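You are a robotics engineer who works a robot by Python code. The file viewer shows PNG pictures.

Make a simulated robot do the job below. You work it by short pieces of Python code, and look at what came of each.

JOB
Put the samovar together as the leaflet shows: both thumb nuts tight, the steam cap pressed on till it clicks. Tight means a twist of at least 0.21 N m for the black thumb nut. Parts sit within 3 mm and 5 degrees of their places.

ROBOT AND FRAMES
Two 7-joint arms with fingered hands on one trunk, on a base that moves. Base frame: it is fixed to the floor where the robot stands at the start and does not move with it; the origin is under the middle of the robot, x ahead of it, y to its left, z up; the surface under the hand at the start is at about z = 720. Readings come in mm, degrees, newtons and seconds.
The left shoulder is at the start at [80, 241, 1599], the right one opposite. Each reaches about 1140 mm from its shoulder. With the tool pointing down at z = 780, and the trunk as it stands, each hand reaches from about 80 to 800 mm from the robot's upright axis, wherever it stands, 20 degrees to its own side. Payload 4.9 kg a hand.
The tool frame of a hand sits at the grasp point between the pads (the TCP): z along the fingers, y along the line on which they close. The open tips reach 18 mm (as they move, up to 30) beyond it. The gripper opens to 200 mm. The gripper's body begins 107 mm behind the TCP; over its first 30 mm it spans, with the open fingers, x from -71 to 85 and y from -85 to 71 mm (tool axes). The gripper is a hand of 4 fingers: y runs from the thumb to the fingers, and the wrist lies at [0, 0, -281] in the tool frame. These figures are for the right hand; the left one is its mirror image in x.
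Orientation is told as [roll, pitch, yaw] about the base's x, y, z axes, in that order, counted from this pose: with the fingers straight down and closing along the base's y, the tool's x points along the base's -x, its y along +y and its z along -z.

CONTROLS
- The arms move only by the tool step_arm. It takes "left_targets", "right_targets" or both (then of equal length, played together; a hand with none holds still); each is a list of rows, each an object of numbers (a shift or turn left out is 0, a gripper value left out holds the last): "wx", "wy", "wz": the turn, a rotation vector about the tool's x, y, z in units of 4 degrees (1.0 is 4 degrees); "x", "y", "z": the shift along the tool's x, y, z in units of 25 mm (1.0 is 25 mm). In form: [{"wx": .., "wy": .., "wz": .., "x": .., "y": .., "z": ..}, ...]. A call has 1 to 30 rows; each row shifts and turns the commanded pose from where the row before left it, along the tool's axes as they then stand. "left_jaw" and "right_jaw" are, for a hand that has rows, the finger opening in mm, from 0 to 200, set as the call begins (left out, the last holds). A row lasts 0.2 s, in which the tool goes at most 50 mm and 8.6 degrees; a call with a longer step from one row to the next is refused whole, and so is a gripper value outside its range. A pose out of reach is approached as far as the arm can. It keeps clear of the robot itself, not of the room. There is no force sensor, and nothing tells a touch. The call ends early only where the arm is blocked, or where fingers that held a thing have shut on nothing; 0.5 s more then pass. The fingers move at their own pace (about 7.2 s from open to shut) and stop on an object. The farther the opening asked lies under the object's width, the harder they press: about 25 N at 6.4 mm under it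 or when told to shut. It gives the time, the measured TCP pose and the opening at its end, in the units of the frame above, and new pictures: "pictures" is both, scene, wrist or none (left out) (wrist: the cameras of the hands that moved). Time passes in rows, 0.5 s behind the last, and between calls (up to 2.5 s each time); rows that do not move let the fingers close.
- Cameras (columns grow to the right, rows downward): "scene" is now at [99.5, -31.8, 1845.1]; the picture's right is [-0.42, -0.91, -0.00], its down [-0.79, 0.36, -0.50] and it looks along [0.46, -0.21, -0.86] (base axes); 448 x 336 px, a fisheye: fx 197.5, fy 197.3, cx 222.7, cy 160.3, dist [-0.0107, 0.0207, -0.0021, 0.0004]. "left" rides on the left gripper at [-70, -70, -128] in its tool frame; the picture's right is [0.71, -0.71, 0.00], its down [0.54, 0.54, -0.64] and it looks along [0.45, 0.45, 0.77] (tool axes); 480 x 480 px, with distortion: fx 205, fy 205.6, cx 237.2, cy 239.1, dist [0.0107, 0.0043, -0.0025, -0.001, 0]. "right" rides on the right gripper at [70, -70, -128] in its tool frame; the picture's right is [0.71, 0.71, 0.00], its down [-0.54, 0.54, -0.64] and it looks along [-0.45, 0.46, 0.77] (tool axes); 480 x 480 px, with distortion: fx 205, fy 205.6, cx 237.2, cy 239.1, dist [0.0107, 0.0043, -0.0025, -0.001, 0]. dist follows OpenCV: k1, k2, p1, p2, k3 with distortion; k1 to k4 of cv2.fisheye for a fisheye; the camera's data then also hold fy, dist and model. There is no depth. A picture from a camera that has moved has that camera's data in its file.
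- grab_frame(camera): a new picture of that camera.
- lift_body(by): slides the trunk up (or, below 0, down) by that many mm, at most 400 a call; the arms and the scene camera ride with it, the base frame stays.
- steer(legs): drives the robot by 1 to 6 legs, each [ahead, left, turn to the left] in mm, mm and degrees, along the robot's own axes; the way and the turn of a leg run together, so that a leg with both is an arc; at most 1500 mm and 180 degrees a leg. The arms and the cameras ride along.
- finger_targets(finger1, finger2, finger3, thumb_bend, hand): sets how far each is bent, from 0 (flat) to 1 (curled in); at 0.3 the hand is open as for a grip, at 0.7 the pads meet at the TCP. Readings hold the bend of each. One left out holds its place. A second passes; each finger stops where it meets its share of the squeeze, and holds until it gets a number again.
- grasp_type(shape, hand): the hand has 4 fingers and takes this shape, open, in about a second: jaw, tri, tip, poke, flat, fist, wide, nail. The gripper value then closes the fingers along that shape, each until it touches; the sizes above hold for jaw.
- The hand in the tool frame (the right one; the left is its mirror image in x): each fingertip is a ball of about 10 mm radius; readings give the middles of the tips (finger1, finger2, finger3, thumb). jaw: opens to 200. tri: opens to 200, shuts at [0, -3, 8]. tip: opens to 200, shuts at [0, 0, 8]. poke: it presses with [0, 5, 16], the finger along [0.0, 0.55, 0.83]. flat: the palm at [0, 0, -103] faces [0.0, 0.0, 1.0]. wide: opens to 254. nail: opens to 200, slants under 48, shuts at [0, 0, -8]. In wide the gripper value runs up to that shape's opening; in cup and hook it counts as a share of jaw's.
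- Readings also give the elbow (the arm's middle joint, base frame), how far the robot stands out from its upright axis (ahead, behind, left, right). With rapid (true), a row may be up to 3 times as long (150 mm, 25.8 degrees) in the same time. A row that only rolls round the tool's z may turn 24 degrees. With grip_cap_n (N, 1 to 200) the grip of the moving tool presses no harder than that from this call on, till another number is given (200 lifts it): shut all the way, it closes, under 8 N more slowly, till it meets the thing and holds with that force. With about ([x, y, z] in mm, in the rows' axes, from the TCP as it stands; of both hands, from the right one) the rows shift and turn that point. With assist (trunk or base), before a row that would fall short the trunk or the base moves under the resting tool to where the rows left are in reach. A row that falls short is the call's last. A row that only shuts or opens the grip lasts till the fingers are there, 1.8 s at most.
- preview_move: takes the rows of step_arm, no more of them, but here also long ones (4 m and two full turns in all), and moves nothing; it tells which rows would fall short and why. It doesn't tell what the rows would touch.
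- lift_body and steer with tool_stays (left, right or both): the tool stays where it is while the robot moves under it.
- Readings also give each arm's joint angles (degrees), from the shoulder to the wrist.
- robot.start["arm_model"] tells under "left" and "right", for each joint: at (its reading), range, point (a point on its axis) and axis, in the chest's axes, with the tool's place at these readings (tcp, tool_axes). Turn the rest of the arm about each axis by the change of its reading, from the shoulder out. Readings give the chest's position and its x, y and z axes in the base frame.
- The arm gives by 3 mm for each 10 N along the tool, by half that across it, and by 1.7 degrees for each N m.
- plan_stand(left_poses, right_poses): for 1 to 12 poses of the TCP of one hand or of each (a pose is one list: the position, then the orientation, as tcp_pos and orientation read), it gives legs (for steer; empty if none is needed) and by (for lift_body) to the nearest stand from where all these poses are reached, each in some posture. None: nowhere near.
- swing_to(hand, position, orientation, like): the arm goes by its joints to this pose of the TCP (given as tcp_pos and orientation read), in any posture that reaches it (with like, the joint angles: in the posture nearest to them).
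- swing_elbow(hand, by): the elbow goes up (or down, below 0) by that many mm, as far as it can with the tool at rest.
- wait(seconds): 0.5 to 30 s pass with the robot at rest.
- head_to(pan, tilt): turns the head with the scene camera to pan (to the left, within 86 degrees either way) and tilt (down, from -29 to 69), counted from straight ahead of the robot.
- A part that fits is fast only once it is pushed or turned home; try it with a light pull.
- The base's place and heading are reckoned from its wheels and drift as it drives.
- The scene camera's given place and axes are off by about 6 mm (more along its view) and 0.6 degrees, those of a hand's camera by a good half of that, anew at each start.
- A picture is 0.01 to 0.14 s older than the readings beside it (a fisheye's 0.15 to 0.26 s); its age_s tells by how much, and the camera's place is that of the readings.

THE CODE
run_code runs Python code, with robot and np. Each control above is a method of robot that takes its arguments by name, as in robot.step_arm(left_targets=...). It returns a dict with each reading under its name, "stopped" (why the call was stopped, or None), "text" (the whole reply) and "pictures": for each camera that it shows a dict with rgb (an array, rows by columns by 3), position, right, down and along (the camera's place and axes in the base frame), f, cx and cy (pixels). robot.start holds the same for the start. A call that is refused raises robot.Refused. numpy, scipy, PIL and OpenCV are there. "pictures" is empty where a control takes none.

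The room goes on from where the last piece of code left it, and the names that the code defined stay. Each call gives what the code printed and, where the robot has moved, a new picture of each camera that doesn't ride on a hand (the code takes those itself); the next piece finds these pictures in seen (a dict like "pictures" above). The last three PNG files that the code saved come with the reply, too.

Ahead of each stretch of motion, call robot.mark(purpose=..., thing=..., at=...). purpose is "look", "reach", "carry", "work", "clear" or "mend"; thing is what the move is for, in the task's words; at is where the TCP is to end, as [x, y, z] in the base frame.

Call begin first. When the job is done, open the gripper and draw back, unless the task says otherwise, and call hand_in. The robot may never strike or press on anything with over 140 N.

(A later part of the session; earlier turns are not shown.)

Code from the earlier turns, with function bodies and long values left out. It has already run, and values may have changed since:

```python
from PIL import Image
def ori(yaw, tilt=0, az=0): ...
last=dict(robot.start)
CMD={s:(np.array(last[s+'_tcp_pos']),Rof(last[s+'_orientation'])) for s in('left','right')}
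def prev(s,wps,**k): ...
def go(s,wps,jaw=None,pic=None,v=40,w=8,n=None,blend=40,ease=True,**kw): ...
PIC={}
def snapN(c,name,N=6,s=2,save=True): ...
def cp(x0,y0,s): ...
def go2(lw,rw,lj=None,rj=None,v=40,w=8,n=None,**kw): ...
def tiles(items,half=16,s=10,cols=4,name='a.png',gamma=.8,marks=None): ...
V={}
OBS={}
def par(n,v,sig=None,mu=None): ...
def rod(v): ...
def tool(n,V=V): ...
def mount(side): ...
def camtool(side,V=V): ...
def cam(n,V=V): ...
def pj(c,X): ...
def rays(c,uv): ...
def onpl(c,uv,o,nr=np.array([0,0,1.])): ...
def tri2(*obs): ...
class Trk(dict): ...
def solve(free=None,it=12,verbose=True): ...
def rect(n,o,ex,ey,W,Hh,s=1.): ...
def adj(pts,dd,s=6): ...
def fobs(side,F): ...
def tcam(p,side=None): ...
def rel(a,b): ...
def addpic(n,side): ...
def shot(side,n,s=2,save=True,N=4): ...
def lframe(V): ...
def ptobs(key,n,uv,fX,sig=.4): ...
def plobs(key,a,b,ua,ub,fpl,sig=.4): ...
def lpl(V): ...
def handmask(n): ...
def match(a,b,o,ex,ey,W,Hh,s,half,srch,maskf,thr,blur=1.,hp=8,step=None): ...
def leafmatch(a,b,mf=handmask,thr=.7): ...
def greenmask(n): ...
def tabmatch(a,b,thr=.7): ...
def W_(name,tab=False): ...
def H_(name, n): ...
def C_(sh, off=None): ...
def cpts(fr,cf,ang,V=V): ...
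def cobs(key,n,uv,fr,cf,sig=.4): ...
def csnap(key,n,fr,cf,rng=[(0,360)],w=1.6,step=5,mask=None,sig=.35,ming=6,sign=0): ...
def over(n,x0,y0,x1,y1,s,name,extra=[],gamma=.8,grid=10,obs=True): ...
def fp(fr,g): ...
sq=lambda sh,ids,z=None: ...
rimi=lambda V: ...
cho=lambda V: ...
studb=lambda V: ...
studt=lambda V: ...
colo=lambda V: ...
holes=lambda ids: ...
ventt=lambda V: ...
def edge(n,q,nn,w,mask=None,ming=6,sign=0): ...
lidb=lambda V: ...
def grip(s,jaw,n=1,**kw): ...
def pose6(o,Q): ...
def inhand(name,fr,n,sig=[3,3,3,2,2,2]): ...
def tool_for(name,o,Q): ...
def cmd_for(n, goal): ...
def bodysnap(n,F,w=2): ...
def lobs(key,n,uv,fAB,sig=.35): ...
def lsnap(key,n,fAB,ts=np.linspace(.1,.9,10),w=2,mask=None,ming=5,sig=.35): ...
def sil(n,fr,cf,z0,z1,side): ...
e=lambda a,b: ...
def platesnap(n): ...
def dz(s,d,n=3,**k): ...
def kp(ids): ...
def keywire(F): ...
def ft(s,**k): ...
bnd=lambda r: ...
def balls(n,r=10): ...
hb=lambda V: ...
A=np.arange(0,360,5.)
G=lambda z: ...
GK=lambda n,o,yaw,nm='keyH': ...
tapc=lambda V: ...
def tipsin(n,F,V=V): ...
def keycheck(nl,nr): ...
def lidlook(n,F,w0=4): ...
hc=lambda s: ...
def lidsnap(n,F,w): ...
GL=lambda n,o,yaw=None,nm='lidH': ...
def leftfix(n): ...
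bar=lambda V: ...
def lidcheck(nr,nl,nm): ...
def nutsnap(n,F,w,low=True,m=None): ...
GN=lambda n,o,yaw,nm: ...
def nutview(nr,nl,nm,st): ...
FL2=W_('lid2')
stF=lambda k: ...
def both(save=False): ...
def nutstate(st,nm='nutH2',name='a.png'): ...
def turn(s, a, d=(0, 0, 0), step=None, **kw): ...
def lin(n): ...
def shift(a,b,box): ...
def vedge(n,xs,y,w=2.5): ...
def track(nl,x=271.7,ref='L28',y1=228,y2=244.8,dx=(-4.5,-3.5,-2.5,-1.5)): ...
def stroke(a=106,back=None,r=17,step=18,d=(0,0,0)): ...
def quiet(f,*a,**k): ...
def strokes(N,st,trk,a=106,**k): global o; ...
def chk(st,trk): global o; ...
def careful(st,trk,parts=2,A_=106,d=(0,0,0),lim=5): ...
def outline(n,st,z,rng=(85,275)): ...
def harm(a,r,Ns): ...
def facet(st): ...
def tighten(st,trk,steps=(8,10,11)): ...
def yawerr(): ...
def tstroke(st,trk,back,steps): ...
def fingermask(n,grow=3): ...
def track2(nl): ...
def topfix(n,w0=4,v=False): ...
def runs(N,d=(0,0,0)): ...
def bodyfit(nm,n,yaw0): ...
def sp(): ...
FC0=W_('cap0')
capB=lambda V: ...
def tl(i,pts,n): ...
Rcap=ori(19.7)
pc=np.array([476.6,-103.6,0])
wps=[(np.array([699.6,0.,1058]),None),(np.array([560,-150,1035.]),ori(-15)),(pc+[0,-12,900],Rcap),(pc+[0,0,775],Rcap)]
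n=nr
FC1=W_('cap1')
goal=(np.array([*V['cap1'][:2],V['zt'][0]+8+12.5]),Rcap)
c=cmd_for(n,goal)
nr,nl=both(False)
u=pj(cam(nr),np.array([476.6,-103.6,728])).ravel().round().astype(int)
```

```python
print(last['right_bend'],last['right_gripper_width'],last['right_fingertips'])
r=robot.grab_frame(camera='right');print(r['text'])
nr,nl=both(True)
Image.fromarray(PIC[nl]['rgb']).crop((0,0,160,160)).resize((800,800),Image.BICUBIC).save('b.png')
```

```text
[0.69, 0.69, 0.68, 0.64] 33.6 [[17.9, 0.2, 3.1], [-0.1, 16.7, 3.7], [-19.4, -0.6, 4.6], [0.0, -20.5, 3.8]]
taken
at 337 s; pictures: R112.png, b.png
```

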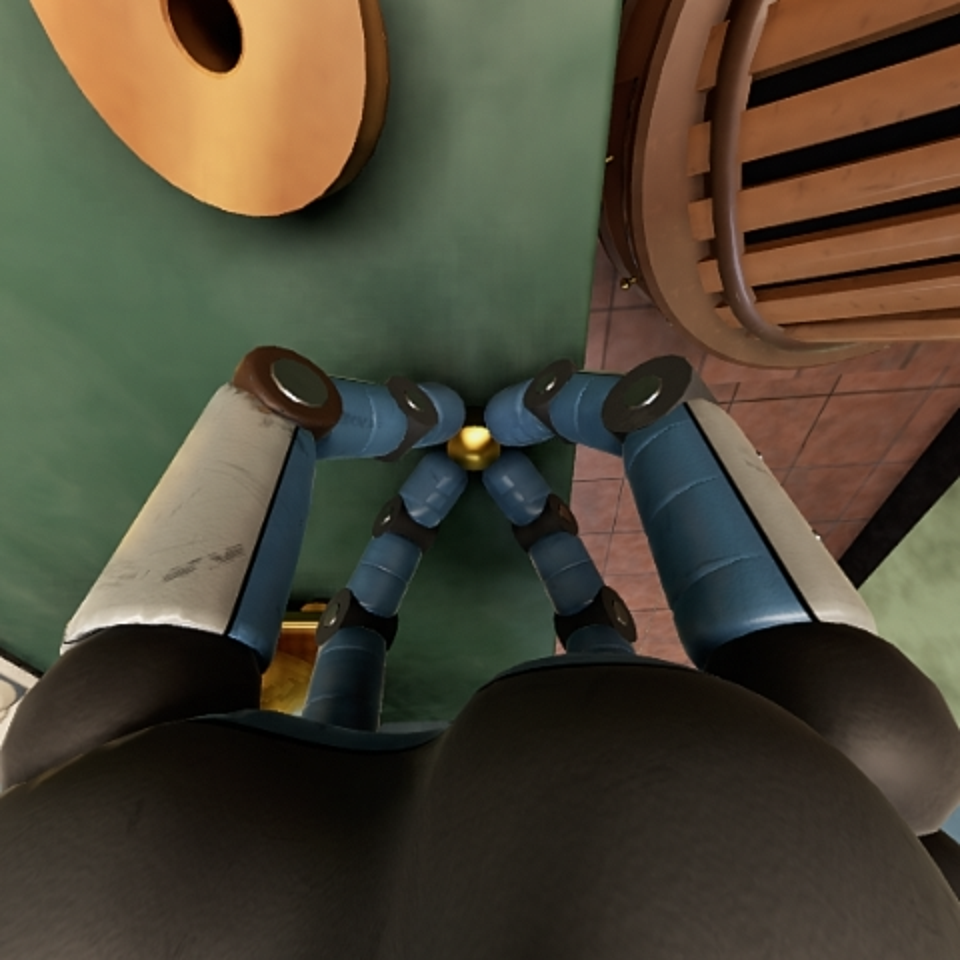

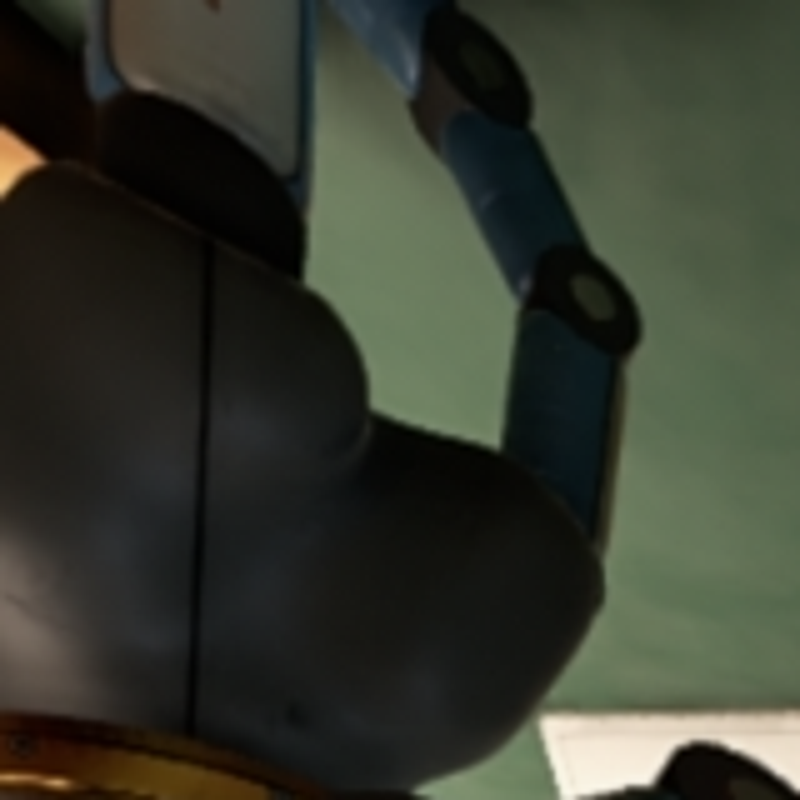

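```python
print(PIC[nr].keys())
pv=None
for n in PIC:
    if n[0]=='R' and 'tips' in PIC[n]:
        t=np.array(PIC[n]['tips']);s=(np.hypot(t[:,0],t[:,1]).round(1),t[:,2])
        if pv is None or abs(s[0]-pv[0]).max()>1.5 or abs(s[1]-pv[1]).max()>1: print(n,s,tool(n)[0].round())
        pv=s
```

```text
dict_keys(['position', 'right', 'down', 'along', 'f', 'cx', 'cy', 'fy', 'dist', 'model', 'age_s', 'rgb', 'tcp', 'tips', 'noise', 'side', 'R', 'raw', 'cmd'])
R0 (array([108.5, 109.6, 109. , 109.5]), array([8.5, 7.5, 8. , 8.3])) [ 447. -513.  966.]
R3 (array([86.8, 92.1, 91.4, 85.3]), array([8.6, 8.5, 9.6, 9.1])) [ 639. -543.  897.]
R4 (array([86.8, 91.6, 91.4, 86.9]), array([8.6, 9.2, 9.6, 8.7])) [700.   1. 962.]
R7 (array([110.4, 109.7, 110. , 110.2]), array([8.1, 8. , 7.4, 8.1])) [ 698.   -1. 1038.]
R8 (array([50. , 49.4, 49.3, 49.4]), array([7.7, 7.5, 8.3, 8.3])) [ 647. -269.  963.]
R15 (array([46.3, 46.1, 39.7, 45.2]), array([8.5, 8. , 6.3, 7.6])) [ 653. -256.  760.]
R16 (array([46.3, 46.1, 46.1, 45.2]), array([8.5, 8. , 8.3, 7.6])) [ 673. -203.  775.]
R18 (array([33.3, 34.6, 36.5, 33.9]), array([7. , 8.5, 7.4, 7.7])) [ 671. -196.  744.]
R19 (array([33.3, 35.3, 36.5, 33.2]), array([7. , 7.2, 7.4, 9.6])) [ 697.    2. 1041.]
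R23 (array([47.1, 47.1, 47.3, 47.1]), array([7.8, 9.1, 7.7, 8.3])) [ 699.    0. 1042.]
R24 (array([31.9, 31.5, 33.2, 32. ]), array([8. , 7.5, 8.8, 8.6])) [ 406. -323.  804.]
R25 (array([31.9, 31.5, 33.2, 27.4]), array([  8. ,   7.5,   8.8, -35. ])) [ 405. -322.  804.]
R26 (array([31.9, 31.5, 33.2, 33.6]), array([  8. ,   7.5,   8.8, -48.8])) [ 406. -321.  748.]
R27 (array([22.1, 31.5, 22.3, 34.1]), array([  9.1,   7.5,   9.2, -50. ])) [ 408. -321.  751.]
R28 (array([21.6, 31.5, 21. , 33.8]), array([ 10.9,   7.5,  11. , -48.6])) [ 743.   51. 1012.]
R29 (array([21.6, 31.5, 21.3, 33.8]), array([ 11.1,   7.5,  10.4, -49.9])) [ 742.   49. 1003.]
R30 (array([21.8, 31.5, 20. , 34.2]), array([ 11. ,   7.5,  10. , -48.7])) [742.  49. 999.]
R31 (array([19.7, 31.5, 21.9, 34.2]), array([ 10.3,   7.5,  10.2, -48.7])) [742.  50. 997.]
R32 (array([21. , 31.5, 21.3, 33.3]), array([ 10.4,   7.5,   8.8, -52.1])) [742.  48. 995.]
R33 (array([23.1, 31.5, 20.5, 34.3]), array([  9.6,   7.5,   9.1, -51. ])) [742.  48. 994.]
R34 (array([21.6, 31.5, 21.4, 34.1]), array([ 10. ,   7.5,   9.7, -49. ])) [742.  48. 994.]
R36 (array([20. , 31.5, 23.1, 35.1]), array([ 10.6,   7.5,   9.7, -50. ])) [742.  49. 994.]
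R39 (array([20.4, 31.5, 21.5, 34.5]), array([ 10.5,   7.5,  10.2, -52.2])) [741.  49. 994.]
R40 (array([19.3, 31.5, 22.6, 33.3]), array([  9.7,   7.5,   9.8, -50.4])) [742.  49. 996.]
R41 (array([20.5, 31.5, 21.5, 33.8]), array([ 10.1,   7.5,   9.7, -52.1])) [742.  49. 994.]
R42 (array([19.7, 31.5, 21.8, 33. ]), array([ 10.5,   7.5,  10. , -49.6])) [742.  49. 996.]
R43 (array([21.3, 31.5, 21.2, 34.4]), array([ 10.9,   7.5,   9.8, -49.9])) [742.  48. 994.]
R44 (array([19.1, 31.5, 22.3, 34.4]), array([  9.8,   7.5,  10.6, -48.8])) [742.  50. 995.]
R46 (array([20.7, 31.5, 21.9, 34.4]), array([ 10. ,   7.5,  10.7, -48.8])) [742.  48. 994.]
R48 (array([21. , 31.5, 21.7, 34. ]), array([ 10. ,   7.5,  10. , -51.4])) [742.  49. 994.]
R49 (array([20.4, 31.5, 22.6, 34.5]), array([ 10. ,   7.5,  10.6, -49.3])) [743.  50. 996.]
R52 (array([21.3, 31.5, 20.6, 34.7]), array([  9.6,   7.5,  10.4, -48.5])) [743.  49. 994.]
R54 (array([20.6, 31.5, 22.4, 32.5]), array([ 10. ,   7.5,  11.4, -50.2])) [742.  49. 995.]
R55 (array([20.6, 31.5, 21.8, 32.5]), array([ 10. ,   7.5,  10. , -50.2])) [742.  50. 994.]
R56 (array([21.4, 31.5, 22. , 34.3]), array([ 10.6,   7.5,   9.9, -50. ])) [742.  48. 994.]
R58 (array([20.5, 31.5, 20.9, 34. ]), array([  9.6,   7.5,  10.1, -50.4])) [741.  46. 993.]
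R59 (array([29.9, 31.5, 30.6,  5.8]), array([ 8.1,  7.5,  7.8, -8.5])) [ 742.   47. 1016.]
R60 (array([29.9, 31.5, 30.6,  6.8]), array([ 8.1,  7.5,  7.8, -1.6])) [ 742.   47. 1016.]
R61 (array([29.9, 29.8, 30.6, 28.8]), array([8.1, 7.7, 7.8, 7.5])) [743.  49. 994.]
R62 (array([19.5, 22.5, 21.3, 18.7]), array([8.3, 7.5, 7.8, 6.8])) [743.  48. 993.]
R63 (array([19.5, 20.9, 21.1, 18.7]), array([8. , 7. , 8.2, 6.8])) [743.  48. 993.]
R66 (array([27.5, 29.3, 29. , 27.9]), array([7.8, 8.6, 7.9, 8.2])) [743.  50. 993.]
R67 (array([18.7, 20.6, 21.1, 19.1]), array([7. , 7.1, 6.4, 6.4])) [743.  48. 992.]
R68 (array([19. , 21.9, 20.6, 19.1]), array([7.2, 6.8, 7.5, 6.4])) [744.  48. 992.]
R71 (array([28.7, 27.9, 28.7, 29. ]), array([6.8, 8.3, 8.1, 8.1])) [744.  50. 993.]
R72 (array([18. , 20.2, 21.9, 17.7]), array([7.8, 8.8, 7.7, 7.6])) [744.  48. 993.]
R73 (array([18. , 21.4, 21.9, 18.4]), array([7.8, 7.9, 7.7, 6.5])) [745.  49. 993.]
R74 (array([29. , 29. , 30.1, 28.5]), array([7.8, 7.3, 7.9, 7.7])) [744.  51. 994.]
Ra1 (array([29.6,  5.6, 31.4, 29.8]), array([ 7.8, -6.2,  8.4,  8.4])) [ 370. -567.  798.]
Ra2 (array([29.6, 21.5, 31.4, 29.8]), array([  7.8, -36.5,   8.4,   8.4])) [ 371. -567.  799.]
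Ra3 (array([29.6, 25.8, 31.4, 29.8]), array([  7.8, -55.9,   8.4,   8.4])) [ 371. -567.  750.]
Ra4 (array([20.8, 26. , 21.8, 29.8]), array([ 11. , -58.1,  10.7,   8.4])) [ 373. -567.  753.]
R75 (array([20.2, 26. , 21.8, 29.8]), array([  9.9, -58.1,  10.7,   8.4])) [ 685.  -63. 1012.]
R76 (array([19.9, 26. , 22.3, 29.8]), array([  8.8, -58.1,  11.2,   8.4])) [684. -63. 996.]
R79 (array([21.4, 26. , 21.7, 30.3]), array([  9.7, -58.1,   9.5,   8.1])) [686. -65. 995.]
R81 (array([20.8, 26. , 22.3, 29.5]), array([  8.9, -58.1,   9.8,   8. ])) [685. -66. 995.]
R82 (array([21.2, 26. , 22.3, 29.6]), array([ 10. , -58.1,  10.8,   8.3])) [685. -66. 995.]
R83 (array([19.5, 26. , 23.1, 29.9]), array([  8.9, -58.1,   9.8,   7.8])) [686. -65. 995.]
R92 (array([19. , 26. , 22.1, 30. ]), array([ 10.5, -58.1,  10. ,   8.2])) [685. -65. 992.]
R94 (array([28. , 27.8, 28.1, 28.7]), array([8.1, 7.9, 7.8, 8. ])) [ 686.  -66. 1017.]
R96 (array([19.8, 21.2, 21.3, 20.1]), array([8. , 7.7, 8.5, 7.4])) [687. -64. 991.]
R98 (array([28.9, 29.5, 29. , 29.1]), array([7.3, 8. , 8.3, 8.1])) [686. -65. 991.]
R99 (array([19.1, 20.6, 21.6, 18.8]), array([7.4, 7.6, 6.3, 6.5])) [686. -65. 990.]
R101 (array([28.9, 29.1, 28.8, 29. ]), array([8.3, 8.1, 8.6, 8.7])) [687. -65. 992.]
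R102 (array([20.3, 21.2, 19.7, 19.4]), array([8. , 8.2, 6.6, 7.8])) [687. -66. 991.]
R103 (array([20.3, 20. , 20.1, 19.4]), array([8. , 9. , 7.7, 7.8])) [686. -66. 991.]
R104 (array([18.5, 20.3, 21.2, 20. ]), array([7.4, 7.9, 8.3, 8.1])) [687. -64. 991.]
R105 (array([29.2, 28.5, 29. , 28.9]), array([7.9, 8.4, 8.7, 8.2])) [686. -65. 991.]
R106 (array([40. , 41. , 41.1, 41.2]), array([8.3, 7.8, 8. , 8.1])) [ 701.    1. 1037.]
R107 (array([26.7, 30.5, 29.9, 26.6]), array([7.2, 8.4, 6.6, 7.9])) [ 698.    0. 1001.]
R109 (array([37. , 37.8, 38.2, 37.9]), array([7.5, 7.7, 8.4, 8.2])) [ 696.    0. 1002.]
R111 (array([17.9, 16.7, 19.4, 20.5]), array([3.1, 3.7, 4.6, 3.8])) [ 477. -106.  739.]
at 337 s; pictures: none, as the robot has not moved
```

```python
r=grip('right',38);print(r['right_bend'])
nr,nl=both(False);print(nr,nl,tool(nr)[0],tipsin(nr,FC1))
u=pj(cam(nr),np.array([476.6,-103.6,728])).ravel().round().astype(int)
over(nr,u[0]-40,u[1]-40,u[0]+40,u[1]+40,10,'a.png',[cpts(FC1,capB,A),cpts(FC1,C_('capT'),A)],gamma=.7)
```

```text
right t 338.0 pos [ 477.5 -105.4  738.3] ori [-0.2, -0.2, 19.4] err [-1.2 -0.1  2.6] [ 0.02 -0.12 -0.44] w 38.0 stop None
   q [-91.8, 30.5, 115.2, 79.9, -29.6, -68.4, -124.7] tips [[22.8, -0.3, 5.6], [-0.1, 23.9, 5.3], [-23.0, -1.4, 4.6], [-0.2, -24.1, 5.6]] chest [2.6, 0.9, 1599.5]
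[0.66, 0.66, 0.66, 0.63]
R113 L109 [ 476.79 -105.84  739.21] [[-21.59  -8.66  14.55]
 [ -8.06  21.78  14.83]
 [ 21.96   5.56  15.69]
 [  8.03 -23.44  14.7 ]]
at 338 s; pictures: scene, a.png
```

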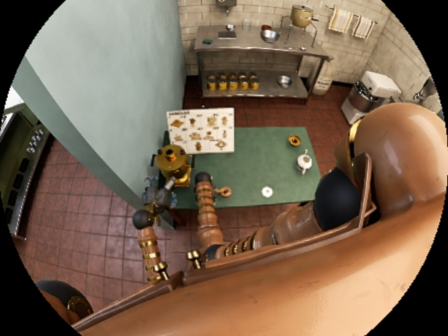

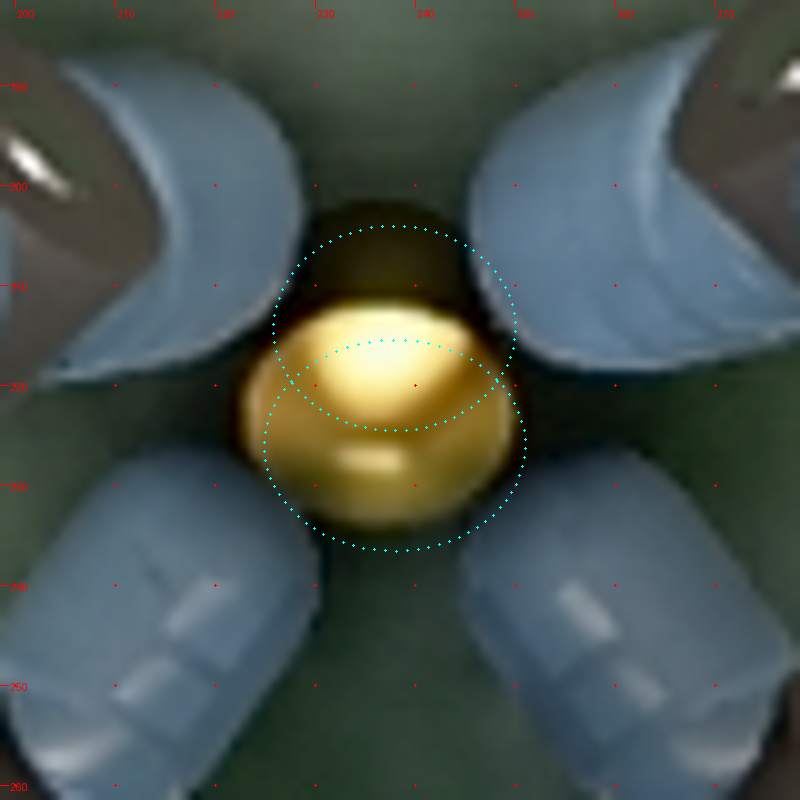

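```python
print(r['text'])
over(nr,150,150,330,290,6,'a.png',[balls(nr)] if not isinstance(balls(nr),list) else balls(nr),gamma=.6)
```

```text
time_s: 338.0
left_tcp_pos: [526.6, 80.9, 988.7]
left_orientation: [37.9, 30.9, -148.9]
left_gripper_width: 95.9
left_shape: jaw
left_bend: [0.51, 0.51, 0.51, 0.51]
left_fingertips: [[-56.5, 0.7, 8.3], [0.5, 57.1, 8.0], [57.4, -0.4, 7.8], [0.5, -56.5, 8.0]]
left_joint angles: [4.3, -25.3, -12.6, 120.9, 12.5, -51.6, -68.8]
left_elbow: [-74.7, 222.2, 1177.7]
right_tcp_pos: [477.5, -105.4, 738.3]
right_orientation: [-0.2, -0.2, 19.4]
right_gripper_width: 38.0
right_shape: jaw
right_bend: [0.66, 0.66, 0.66, 0.63]
right_fingertips: [[22.8, -0.3, 5.6], [-0.1, 23.9, 5.3], [-23.0, -1.4, 4.6], [-0.2, -24.1, 5.6]]
right_joint angles: [-91.8, 30.5, 115.2, 79.9, -29.6, -68.4, -124.7]
right_elbow: [111.5, -30.6, 1205.6]
right joints allow a turn about the tool's z of: [340.0, -60.0]
trunk travel left (down, up): [-617.0, 223.0]
robot x, y, heading: [-4.7, -2.6, 0.2]
stands out: [590.0, 300.0, 326.0, 330.0]
chest position: [2.6, 0.9, 1599.5]
chest axes: [[1.0, 0.0, -0.0017], [0.0, 1.0, -0.0007], [0.0017, 0.0007, 1.0]]
head pan, tilt: [-24.5, 59.6]
at 338 s; pictures: a.png
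```

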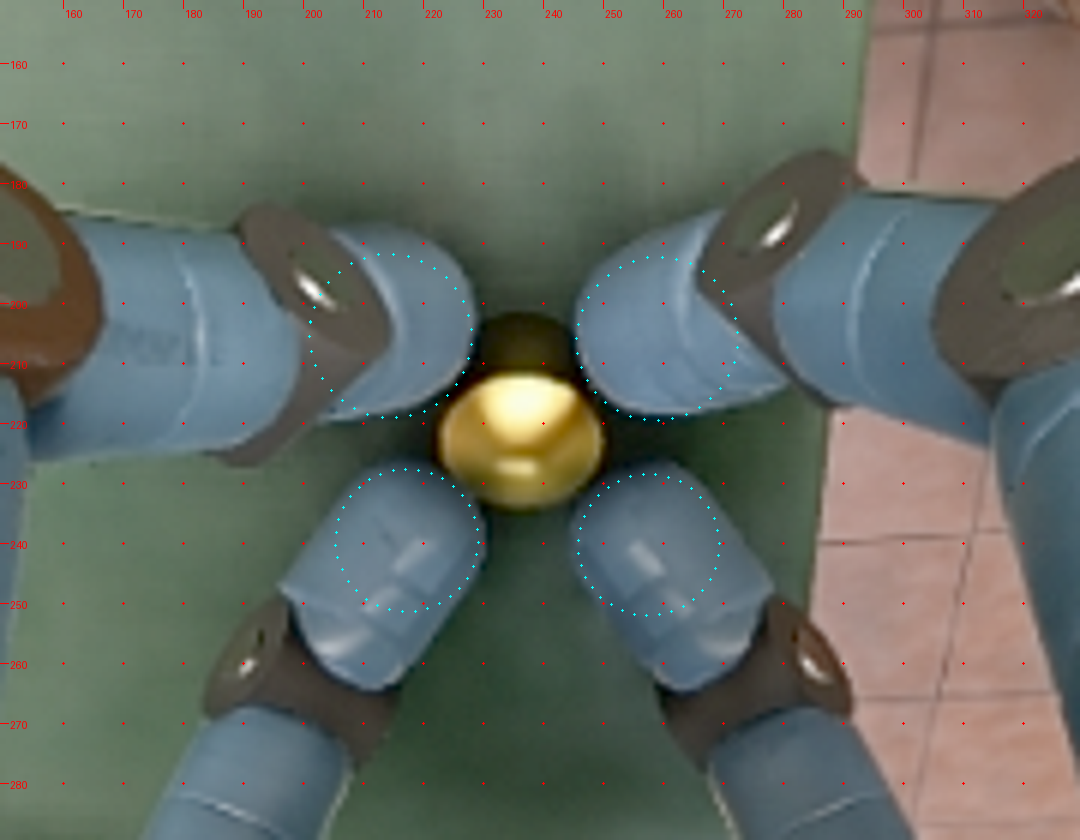

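```python
r=go('right',[(CMD['right'][0]+[0.3,-1.0,-3.4],None)],n=1)
r=grip('right',0,grip_cap_n=25);print(r['right_bend'])
nr,nl=both(False);print(nr,nl,tool(nr)[0],tipsin(nr,FC1))
over(nr,195,175,280,260,10,'a.png',[cpts(FC1,capB,A),cpts(FC1,C_('capT'),A)],gamma=.6)
```

```text
right t 338.7 pos [ 477.7 -106.   737.7] ori [-0.3, -0.1, 19.4] err [-1.3  0.3  5.4] [-0.11 -0.06 -0.44] w 37.4 stop None
   q [-91.6, 30.3, 115.0, 79.6, -29.6, -68.3, -124.5] tips [[27.6, 0.5, 8.2], [-0.2, 28.3, 6.4], [-26.9, -0.1, 7.7], [0.3, -26.9, 8.3]] chest [2.8, 1.7, 1598.7]
right t 340.1 pos [ 477.9 -107.   738.7] ori [-0.3, -0.2, 19.4] err [-1.1 -0.7  6.4] [-0.07 -0.15 -0.44] w 15.2 stop None
   q [-91.7, 30.3, 115.0, 79.7, -29.6, -68.3, -124.6] tips [[16.8, 0.0, 8.4], [0.3, 17.6, 6.7], [-16.4, 0.3, 8.3], [0.5, -16.7, 7.7]] chest [2.0, 2.1, 1597.8]
[0.68, 0.67, 0.68, 0.67]
R114 L110 [ 477.87 -107.36  738.83] [[-14.93  -7.93  11.37]
 [ -5.26  14.17  13.03]
 [ 16.27   3.43  11.58]
 [  6.01 -18.23  12.22]]
at 340 s; pictures: scene, a.png
```

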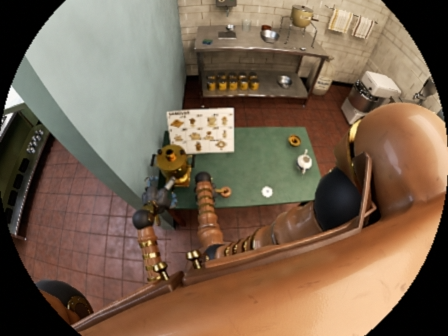

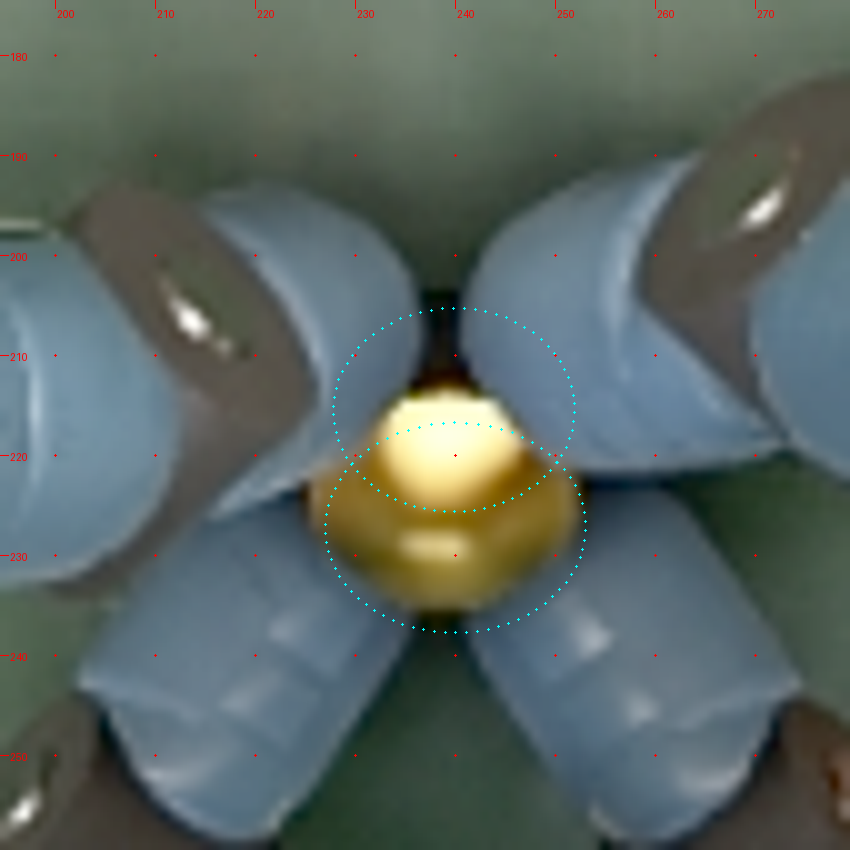

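```python
ng=nr
par('cap2',V['cap1']+[0.3,-1.8,0],[5,5,.01]);FC2=W_('cap2')
cobs('capT',ng,[(195+x/10-.5,175+y/10-.5) for x,y in [(440,387),(308,497),(310,480),(581,490),(580,505),(420,609),(445,612),(470,608)]],FC2,'capT')
solve(['cap2']);inhand('capH',FC2,ng);print(V['capH'])
robot.mark(purpose='carry',thing='steam cap',at=[647,24,981])
p0=CMD['right'][0]
wps=[(p0+[0,-4,150],None),(np.array([560,-135,1036.]),Rcap),(np.array([645,24.5,1040.]),Rcap),(np.array([647,24,1002.]),Rcap)]
print(prev('right',wps,blend=25)['text'][:30])
r=go('right',wps,blend=25)
nr,nl=both(True); print(nr,nl,tool(nr)[0]); print(V['vent'],FL2(V))
over(nl,195,195,285,275,10,'b.png',[cpts(FL2,C_('vent'),A)],gamma=.6)
```

```text
cap2 [ 476.69 -107.82   -0.  ] +- [0.19 0.21 0.01]
{'capT@R114': 0.46}
[ -1.34   0.07 -19.82   0.31   0.2  -19.5 ]
15 every row is in reach
right fingertips at the last pose, as now bent (base frame): [[630.0, 18.0, 997.0], [640.0, 40.0, 998.0], [662.0, 29.0, 997.0], [651.0, 8.0, 997.0]]
every row is in reach
right fi
right t 343.6 pos [ 645.2   21.6 1003.9] ori [0.1, 0.1, 19.5] err [-1.8 -2.4  1.9] [ 0.06  0.13 -0.2 ] w 15.2 stop None
   q [-70.8, 49.4, 84.4, 83.9, -49.0, -90.3, -120.5] tips [[16.8, 0.0, 8.4], [-0.8, 18.1, 7.4], [-16.4, 0.3, 8.3], [0.5, -16.7, 7.7]] chest [4.0, 2.0, 1600.1]
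R115 L111 [ 645.04   21.81 1005.23]
[ 5.39 13.7  57.71] (array([699.04,  -1.36, 956.19]), array([[-0.91, -0.42, -0.  ],
       [ 0.42, -0.91,  0.  ],
       [-0.  , -0.  ,  1.  ]]))
at 344 s; pictures: scene, R115.png, b.png
```

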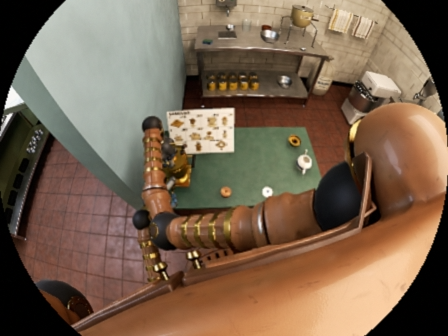

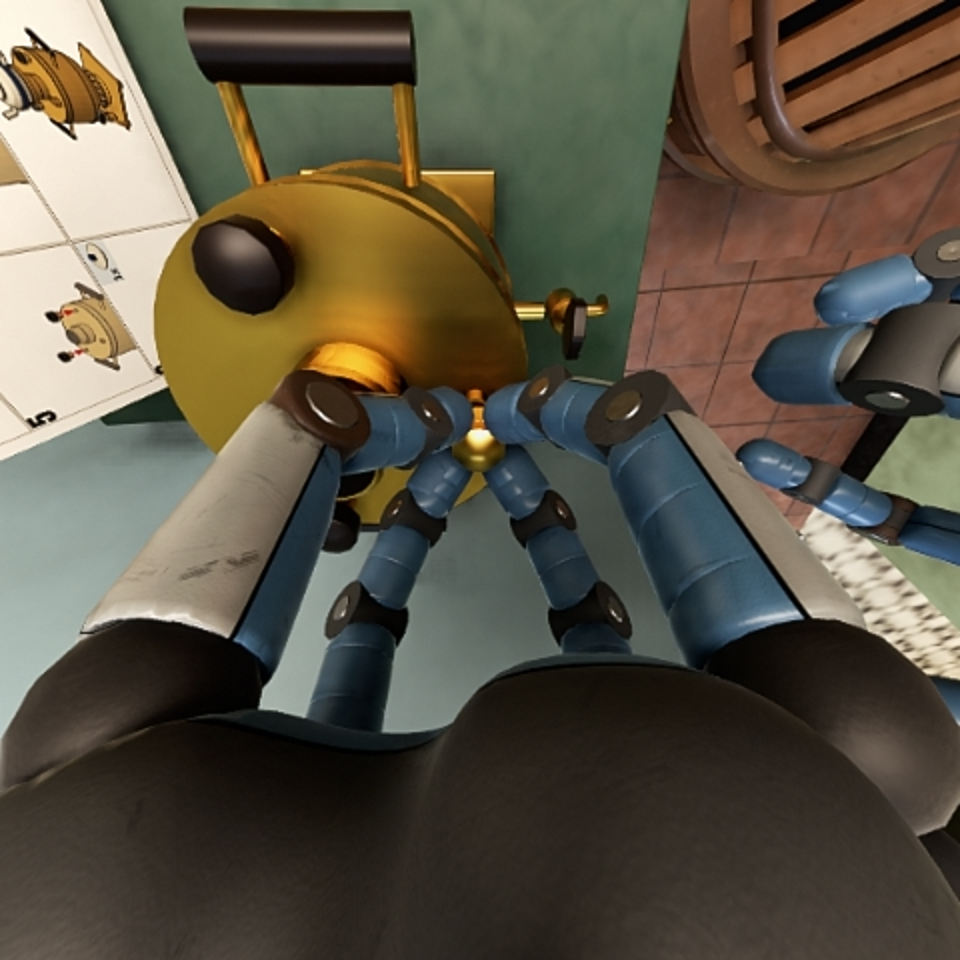

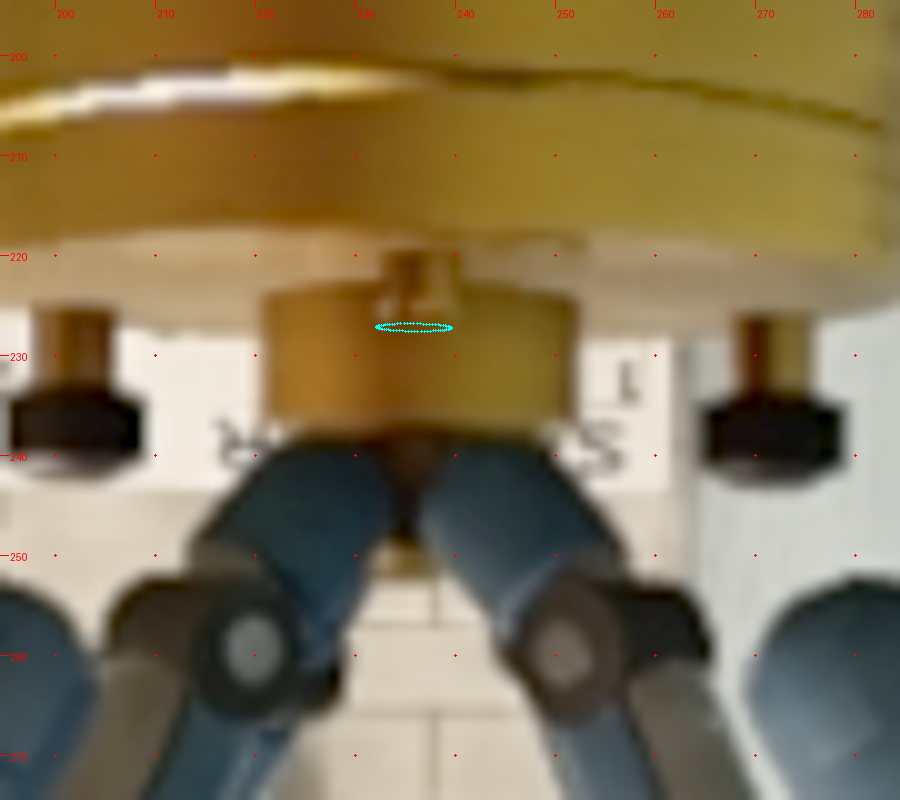

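```python
print([k for k in V if not k.startswith('d_')])
print(V['lid2'] if 'lid2' in V else None, V['lido'])
o,Q=FL2(V);par('lid3',pose6(o,Q),[3,3,.3,.1,.1,2]);FL3=W_('lid3')
m=fingermask(nr)
for w in(4,1.5):
    csnap('lido',nr,FL3,'lido',[(50,310)],mask=m,w=w);solve(['lid3'],verbose=False)
ventc=lambda z:(lambda V:FL3(V)[0]+FL3(V)[1]@np.array([V['vent'][2],0,z]))
for sd in(1,-1): lsnap('vent%d'%sd,nl,sil(nl,FL3,'vent',5,8,sd),ts=[.2,.5,.8],w=2)
solve(['lid3'])
FH=H_('capH',nr)
a=over(nr,205,180,275,250,10,None,[cpts(FL3,C_('vent'),A),cpts(FL3,lambda V:(np.array([V['vent'][2],0,4.1]),V['vent'][0]),A),cpts(FH,C_('capT'),A),cpts(FH,capB,A)],gamma=.7)
b=over(nl,200,200,270,270,10,None,[cpts(FL3,C_('vent'),A),cpts(FH,C_('capT'),A),cpts(FH,capB,A),balls(nr)],gamma=.5)
o=Image.new('RGB',(1400,700));o.paste(a,(0,0));o.paste(b,(700,0));o.save('a.png')
over(nr,60,70,290,280,4,'b.png')
print(ventc(13.7)(V),FH(V)[0])
```

```text
['he_left', 'he_right', 'fj', 'leaf', 'zt', 'base', 'plate', 'disc', 'peg', 'body0', 'rimo', 'rimi', 'chi', 'cho', 'tapo', 'stud', 'lid0', 'lido', 'coli', 'colo', 'vent', 'hole', 'bodyH', 'foot', 'wall', 'bodyH5', 'bodyH6', 'hold', 'holt', 'body1', 'key0', 'ks', 'key1', 'hold1', 'keyH', 'keyH2', 'plug', 'kcol', 'lid1', 'hr', 'lidH', 'lidH2', 'lidH3', 'lidH4', 'lidH5', 'nut1', 'nut2', 'nt', 'nb', 'ns', 'nutH', 'lid2', 'nutH2', 'stL', 'str', 'tmpn', 'nutL', 'nut2H', 'nut2H2', 'stR', 'nutR', 'body2', 'cap0', 'capT', 'cap1', 'cap2', 'capH']
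[699.04  -1.36 956.19  -0.    -0.01 155.14] [82.89  4.57]
lid3 [697.4   -2.75 955.87  -0.03  -0.   154.83] +- [0.32 0.11 0.26 0.1  0.1  0.36]
{'lido@R115': 0.34, 'vent1@L111': 1.38, 'vent-1@L111': 1.32}
[645.17  21.8  969.55] [643.72  21.45 985.41]
at 344 s; pictures: a.png, b.png
```

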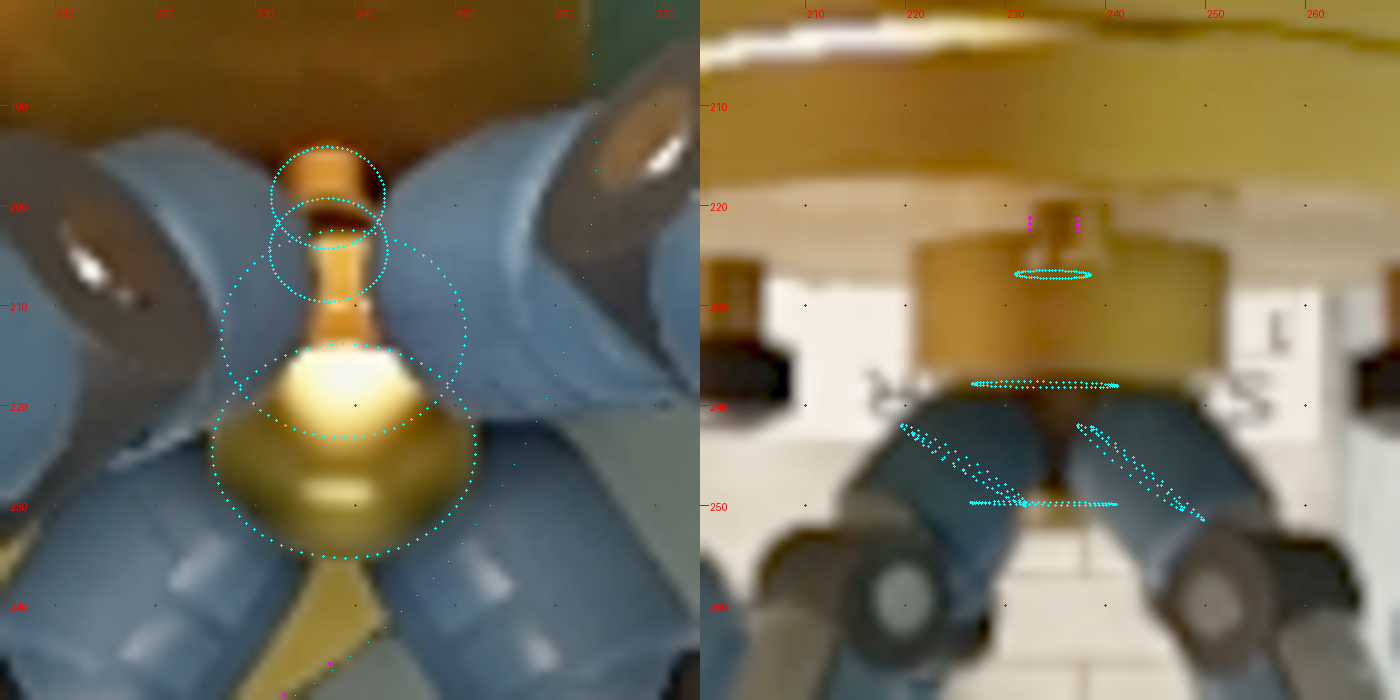

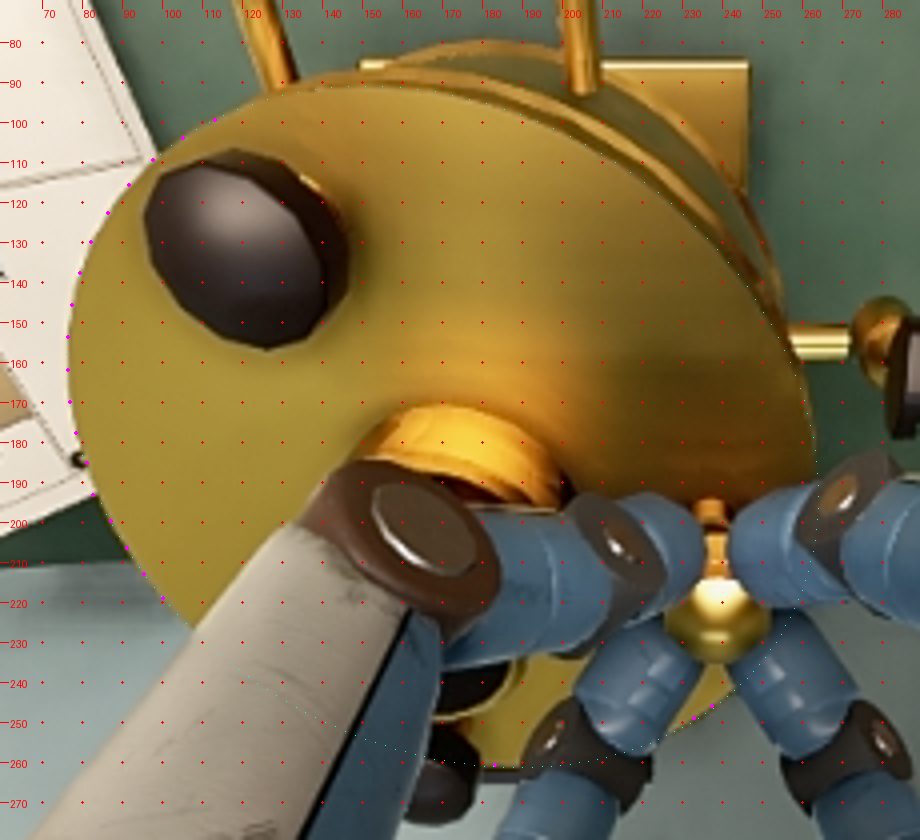

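```python
for k in('vent1@'+nl,'vent-1@'+nl): OBS.pop(k)
def capview():
    global nr,nl
    nr,nl=both(False)
    m=fingermask(nr)
    for w in(4,1.5): csnap('lido',nr,FL3,'lido',[(50,310)],mask=m,w=w,ming=3);solve(['d_'+nr],verbose=False)
    FH=H_('capH',nr)
    a=over(nr,205,180,275,250,10,None,[cpts(FL3,C_('vent'),A),cpts(FL3,lambda V:(np.array([V['vent'][2],0,4.1]),V['vent'][0]),A),cpts(FH,C_('capT'),A),cpts(FH,capB,A)],gamma=.7)
    b=over(nl,200,200,270,270,10,None,[],gamma=.5)
    o=Image.new('RGB',(1400,700));o.paste(a,(0,0));o.paste(b,(700,0));o.save('a.png')
    print(nr,nl,'cap-vent',FH(V)[0]-ventc(4.3)(V),V['d_'+nr])
dz('right',[1.8,0.9,-12],2);capview()
```

```text
right t 344.4 pos [648.1  24.  994.5] ori [0.1, 0.0, 19.5] err [-0.7 -0.9  4.5] [ 0.09  0.03 -0.2 ] w 15.2 stop None
   q [-70.4, 48.9, 84.4, 82.4, -48.4, -89.1, -119.8] tips [[16.8, 0.0, 8.4], [-0.8, 18.1, 7.4], [-16.4, 0.3, 8.3], [0.5, -16.7, 7.7]] chest [3.8, 2.5, 1600.0]
R116 L112 cap-vent [-0.23  1.72 14.45] [-0.81  0.08  0.04  0.01  0.03 -0.  ]
at 344 s; pictures: scene, a.png
```

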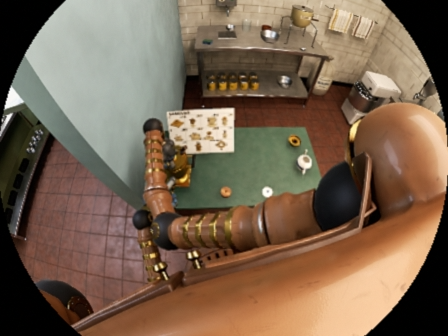

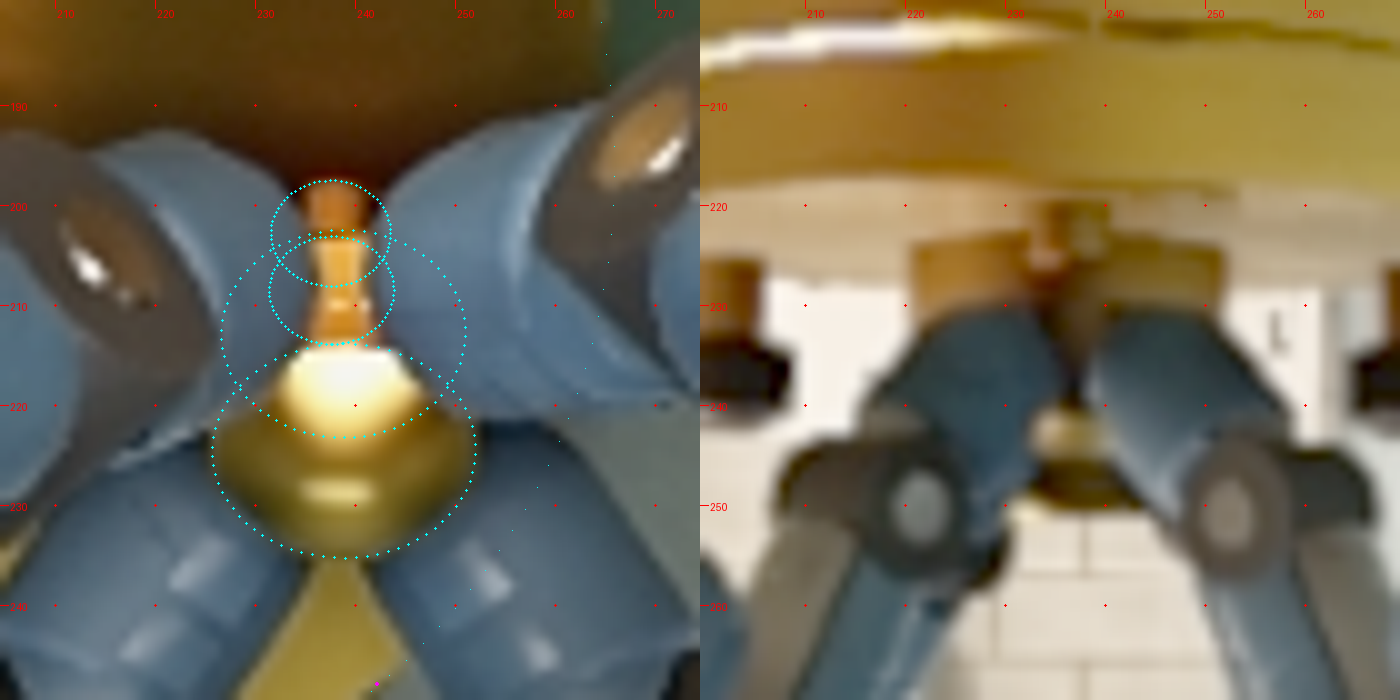

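```python
dz('right',[0.5,-1.1,-10],2);capview()
```

```text
right t 345.0 pos [648.2  22.6 983.5] ori [0.1, 0.1, 19.5] err [-1.1 -1.2  3.5] [ 0.06  0.13 -0.2 ] w 15.2 stop None
   q [-69.9, 48.4, 84.4, 81.2, -48.0, -88.3, -119.4] tips [[16.8, 0.0, 8.4], [-0.8, 18.1, 7.4], [-16.4, 0.3, 8.3], [0.5, -16.7, 7.7]] chest [3.8, 2.2, 1600.0]
R117 L113 cap-vent [0.59 0.68 4.65] [-0.58 -0.08  1.08  0.01 -0.   -0.01]
at 345 s; pictures: scene, a.png
```

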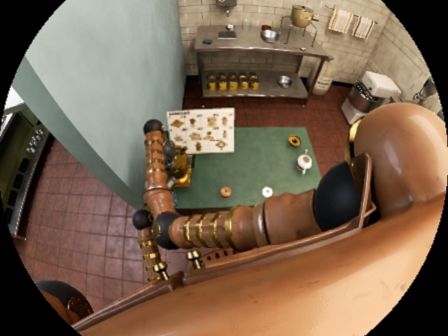

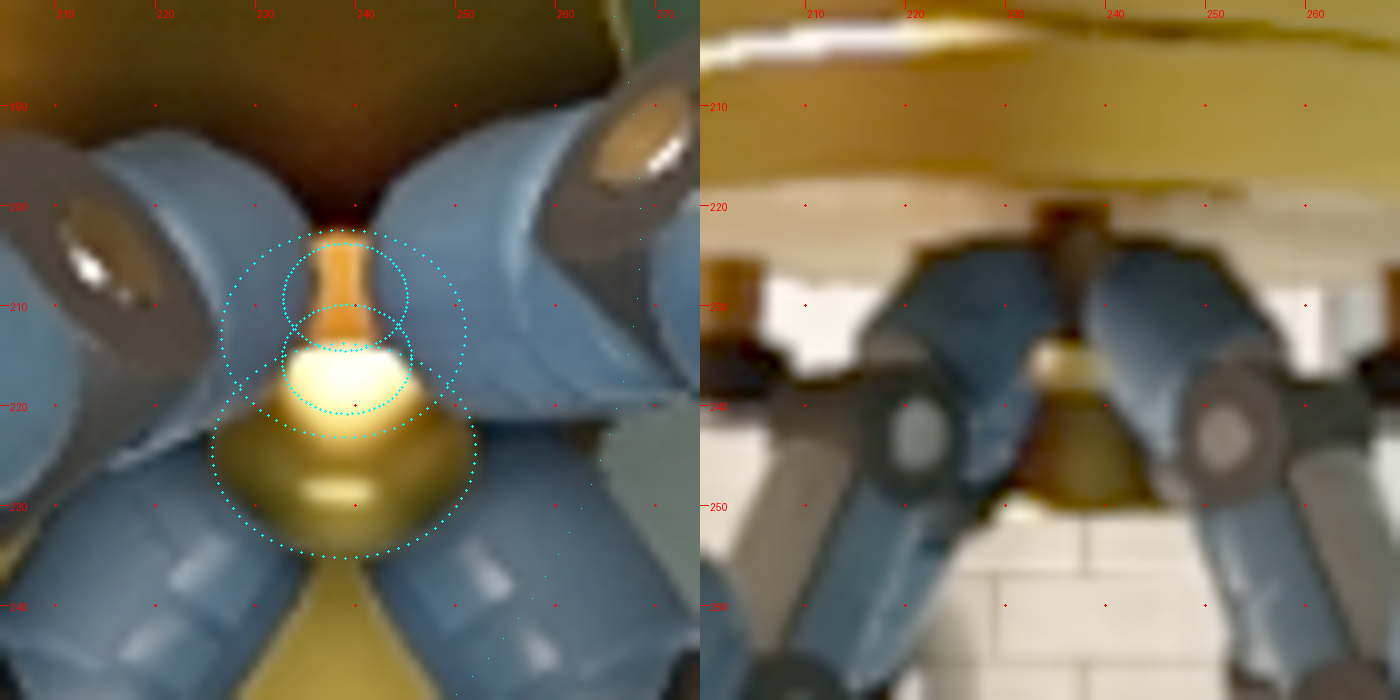

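```python
robot.mark(purpose='work',thing='steam cap',at=[648,22.6,979])
dz('right',-9,2);capview()
```

```text
right t 345.8 pos [647.1  22.7 978.3] ori [0.0, 0.0, 19.4] err [-2.2 -1.1  7.3] [ 0.   0.  -0.3] w 15.3 stop None
   q [-69.7, 48.0, 84.4, 80.5, -47.6, -87.7, -119.0] tips [[16.8, 0.0, 8.4], [0.2, 18.3, 6.2], [-16.5, -0.2, 7.5], [0.5, -16.7, 7.7]] chest [2.2, 1.6, 1599.9]
R118 L114 cap-vent [ 0.45  0.4  -0.55] [-0.69 -0.74  0.44  0.01  0.02 -0.02]
at 346 s; pictures: scene, a.png
```

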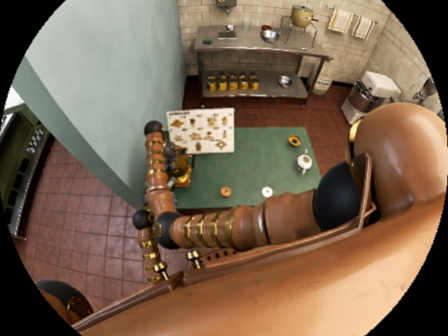

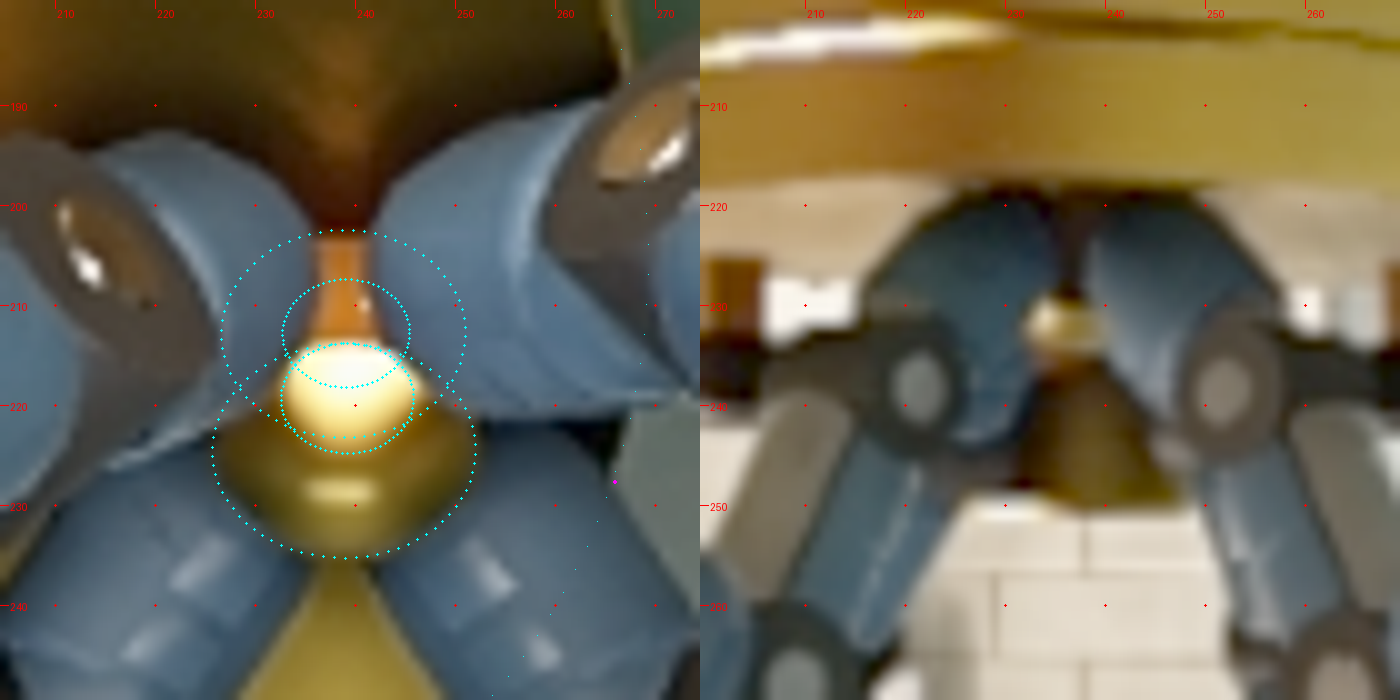

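```python
dz('right',-7,2);capview()
```

```text
right t 346.3 pos [647.1  22.7 978. ] ori [-0.1, 0.0, 19.4] err [-2.2 -1.1 14. ] [-0.09 -0.03 -0.3 ] w 15.3 stop None
   q [-69.5, 47.9, 84.1, 80.0, -47.6, -87.5, -118.6] tips [[16.4, -0.1, 6.9], [0.2, 18.3, 6.2], [-16.5, -0.2, 7.5], [-0.5, -15.2, 6.6]] chest [0.2, 1.2, 1601.2]
R119 L115 cap-vent [ 0.33  0.36 -0.7 ] [-0.63 -0.47  0.62  0.01  0.01 -0.01]
at 346 s; pictures: scene, a.png
```

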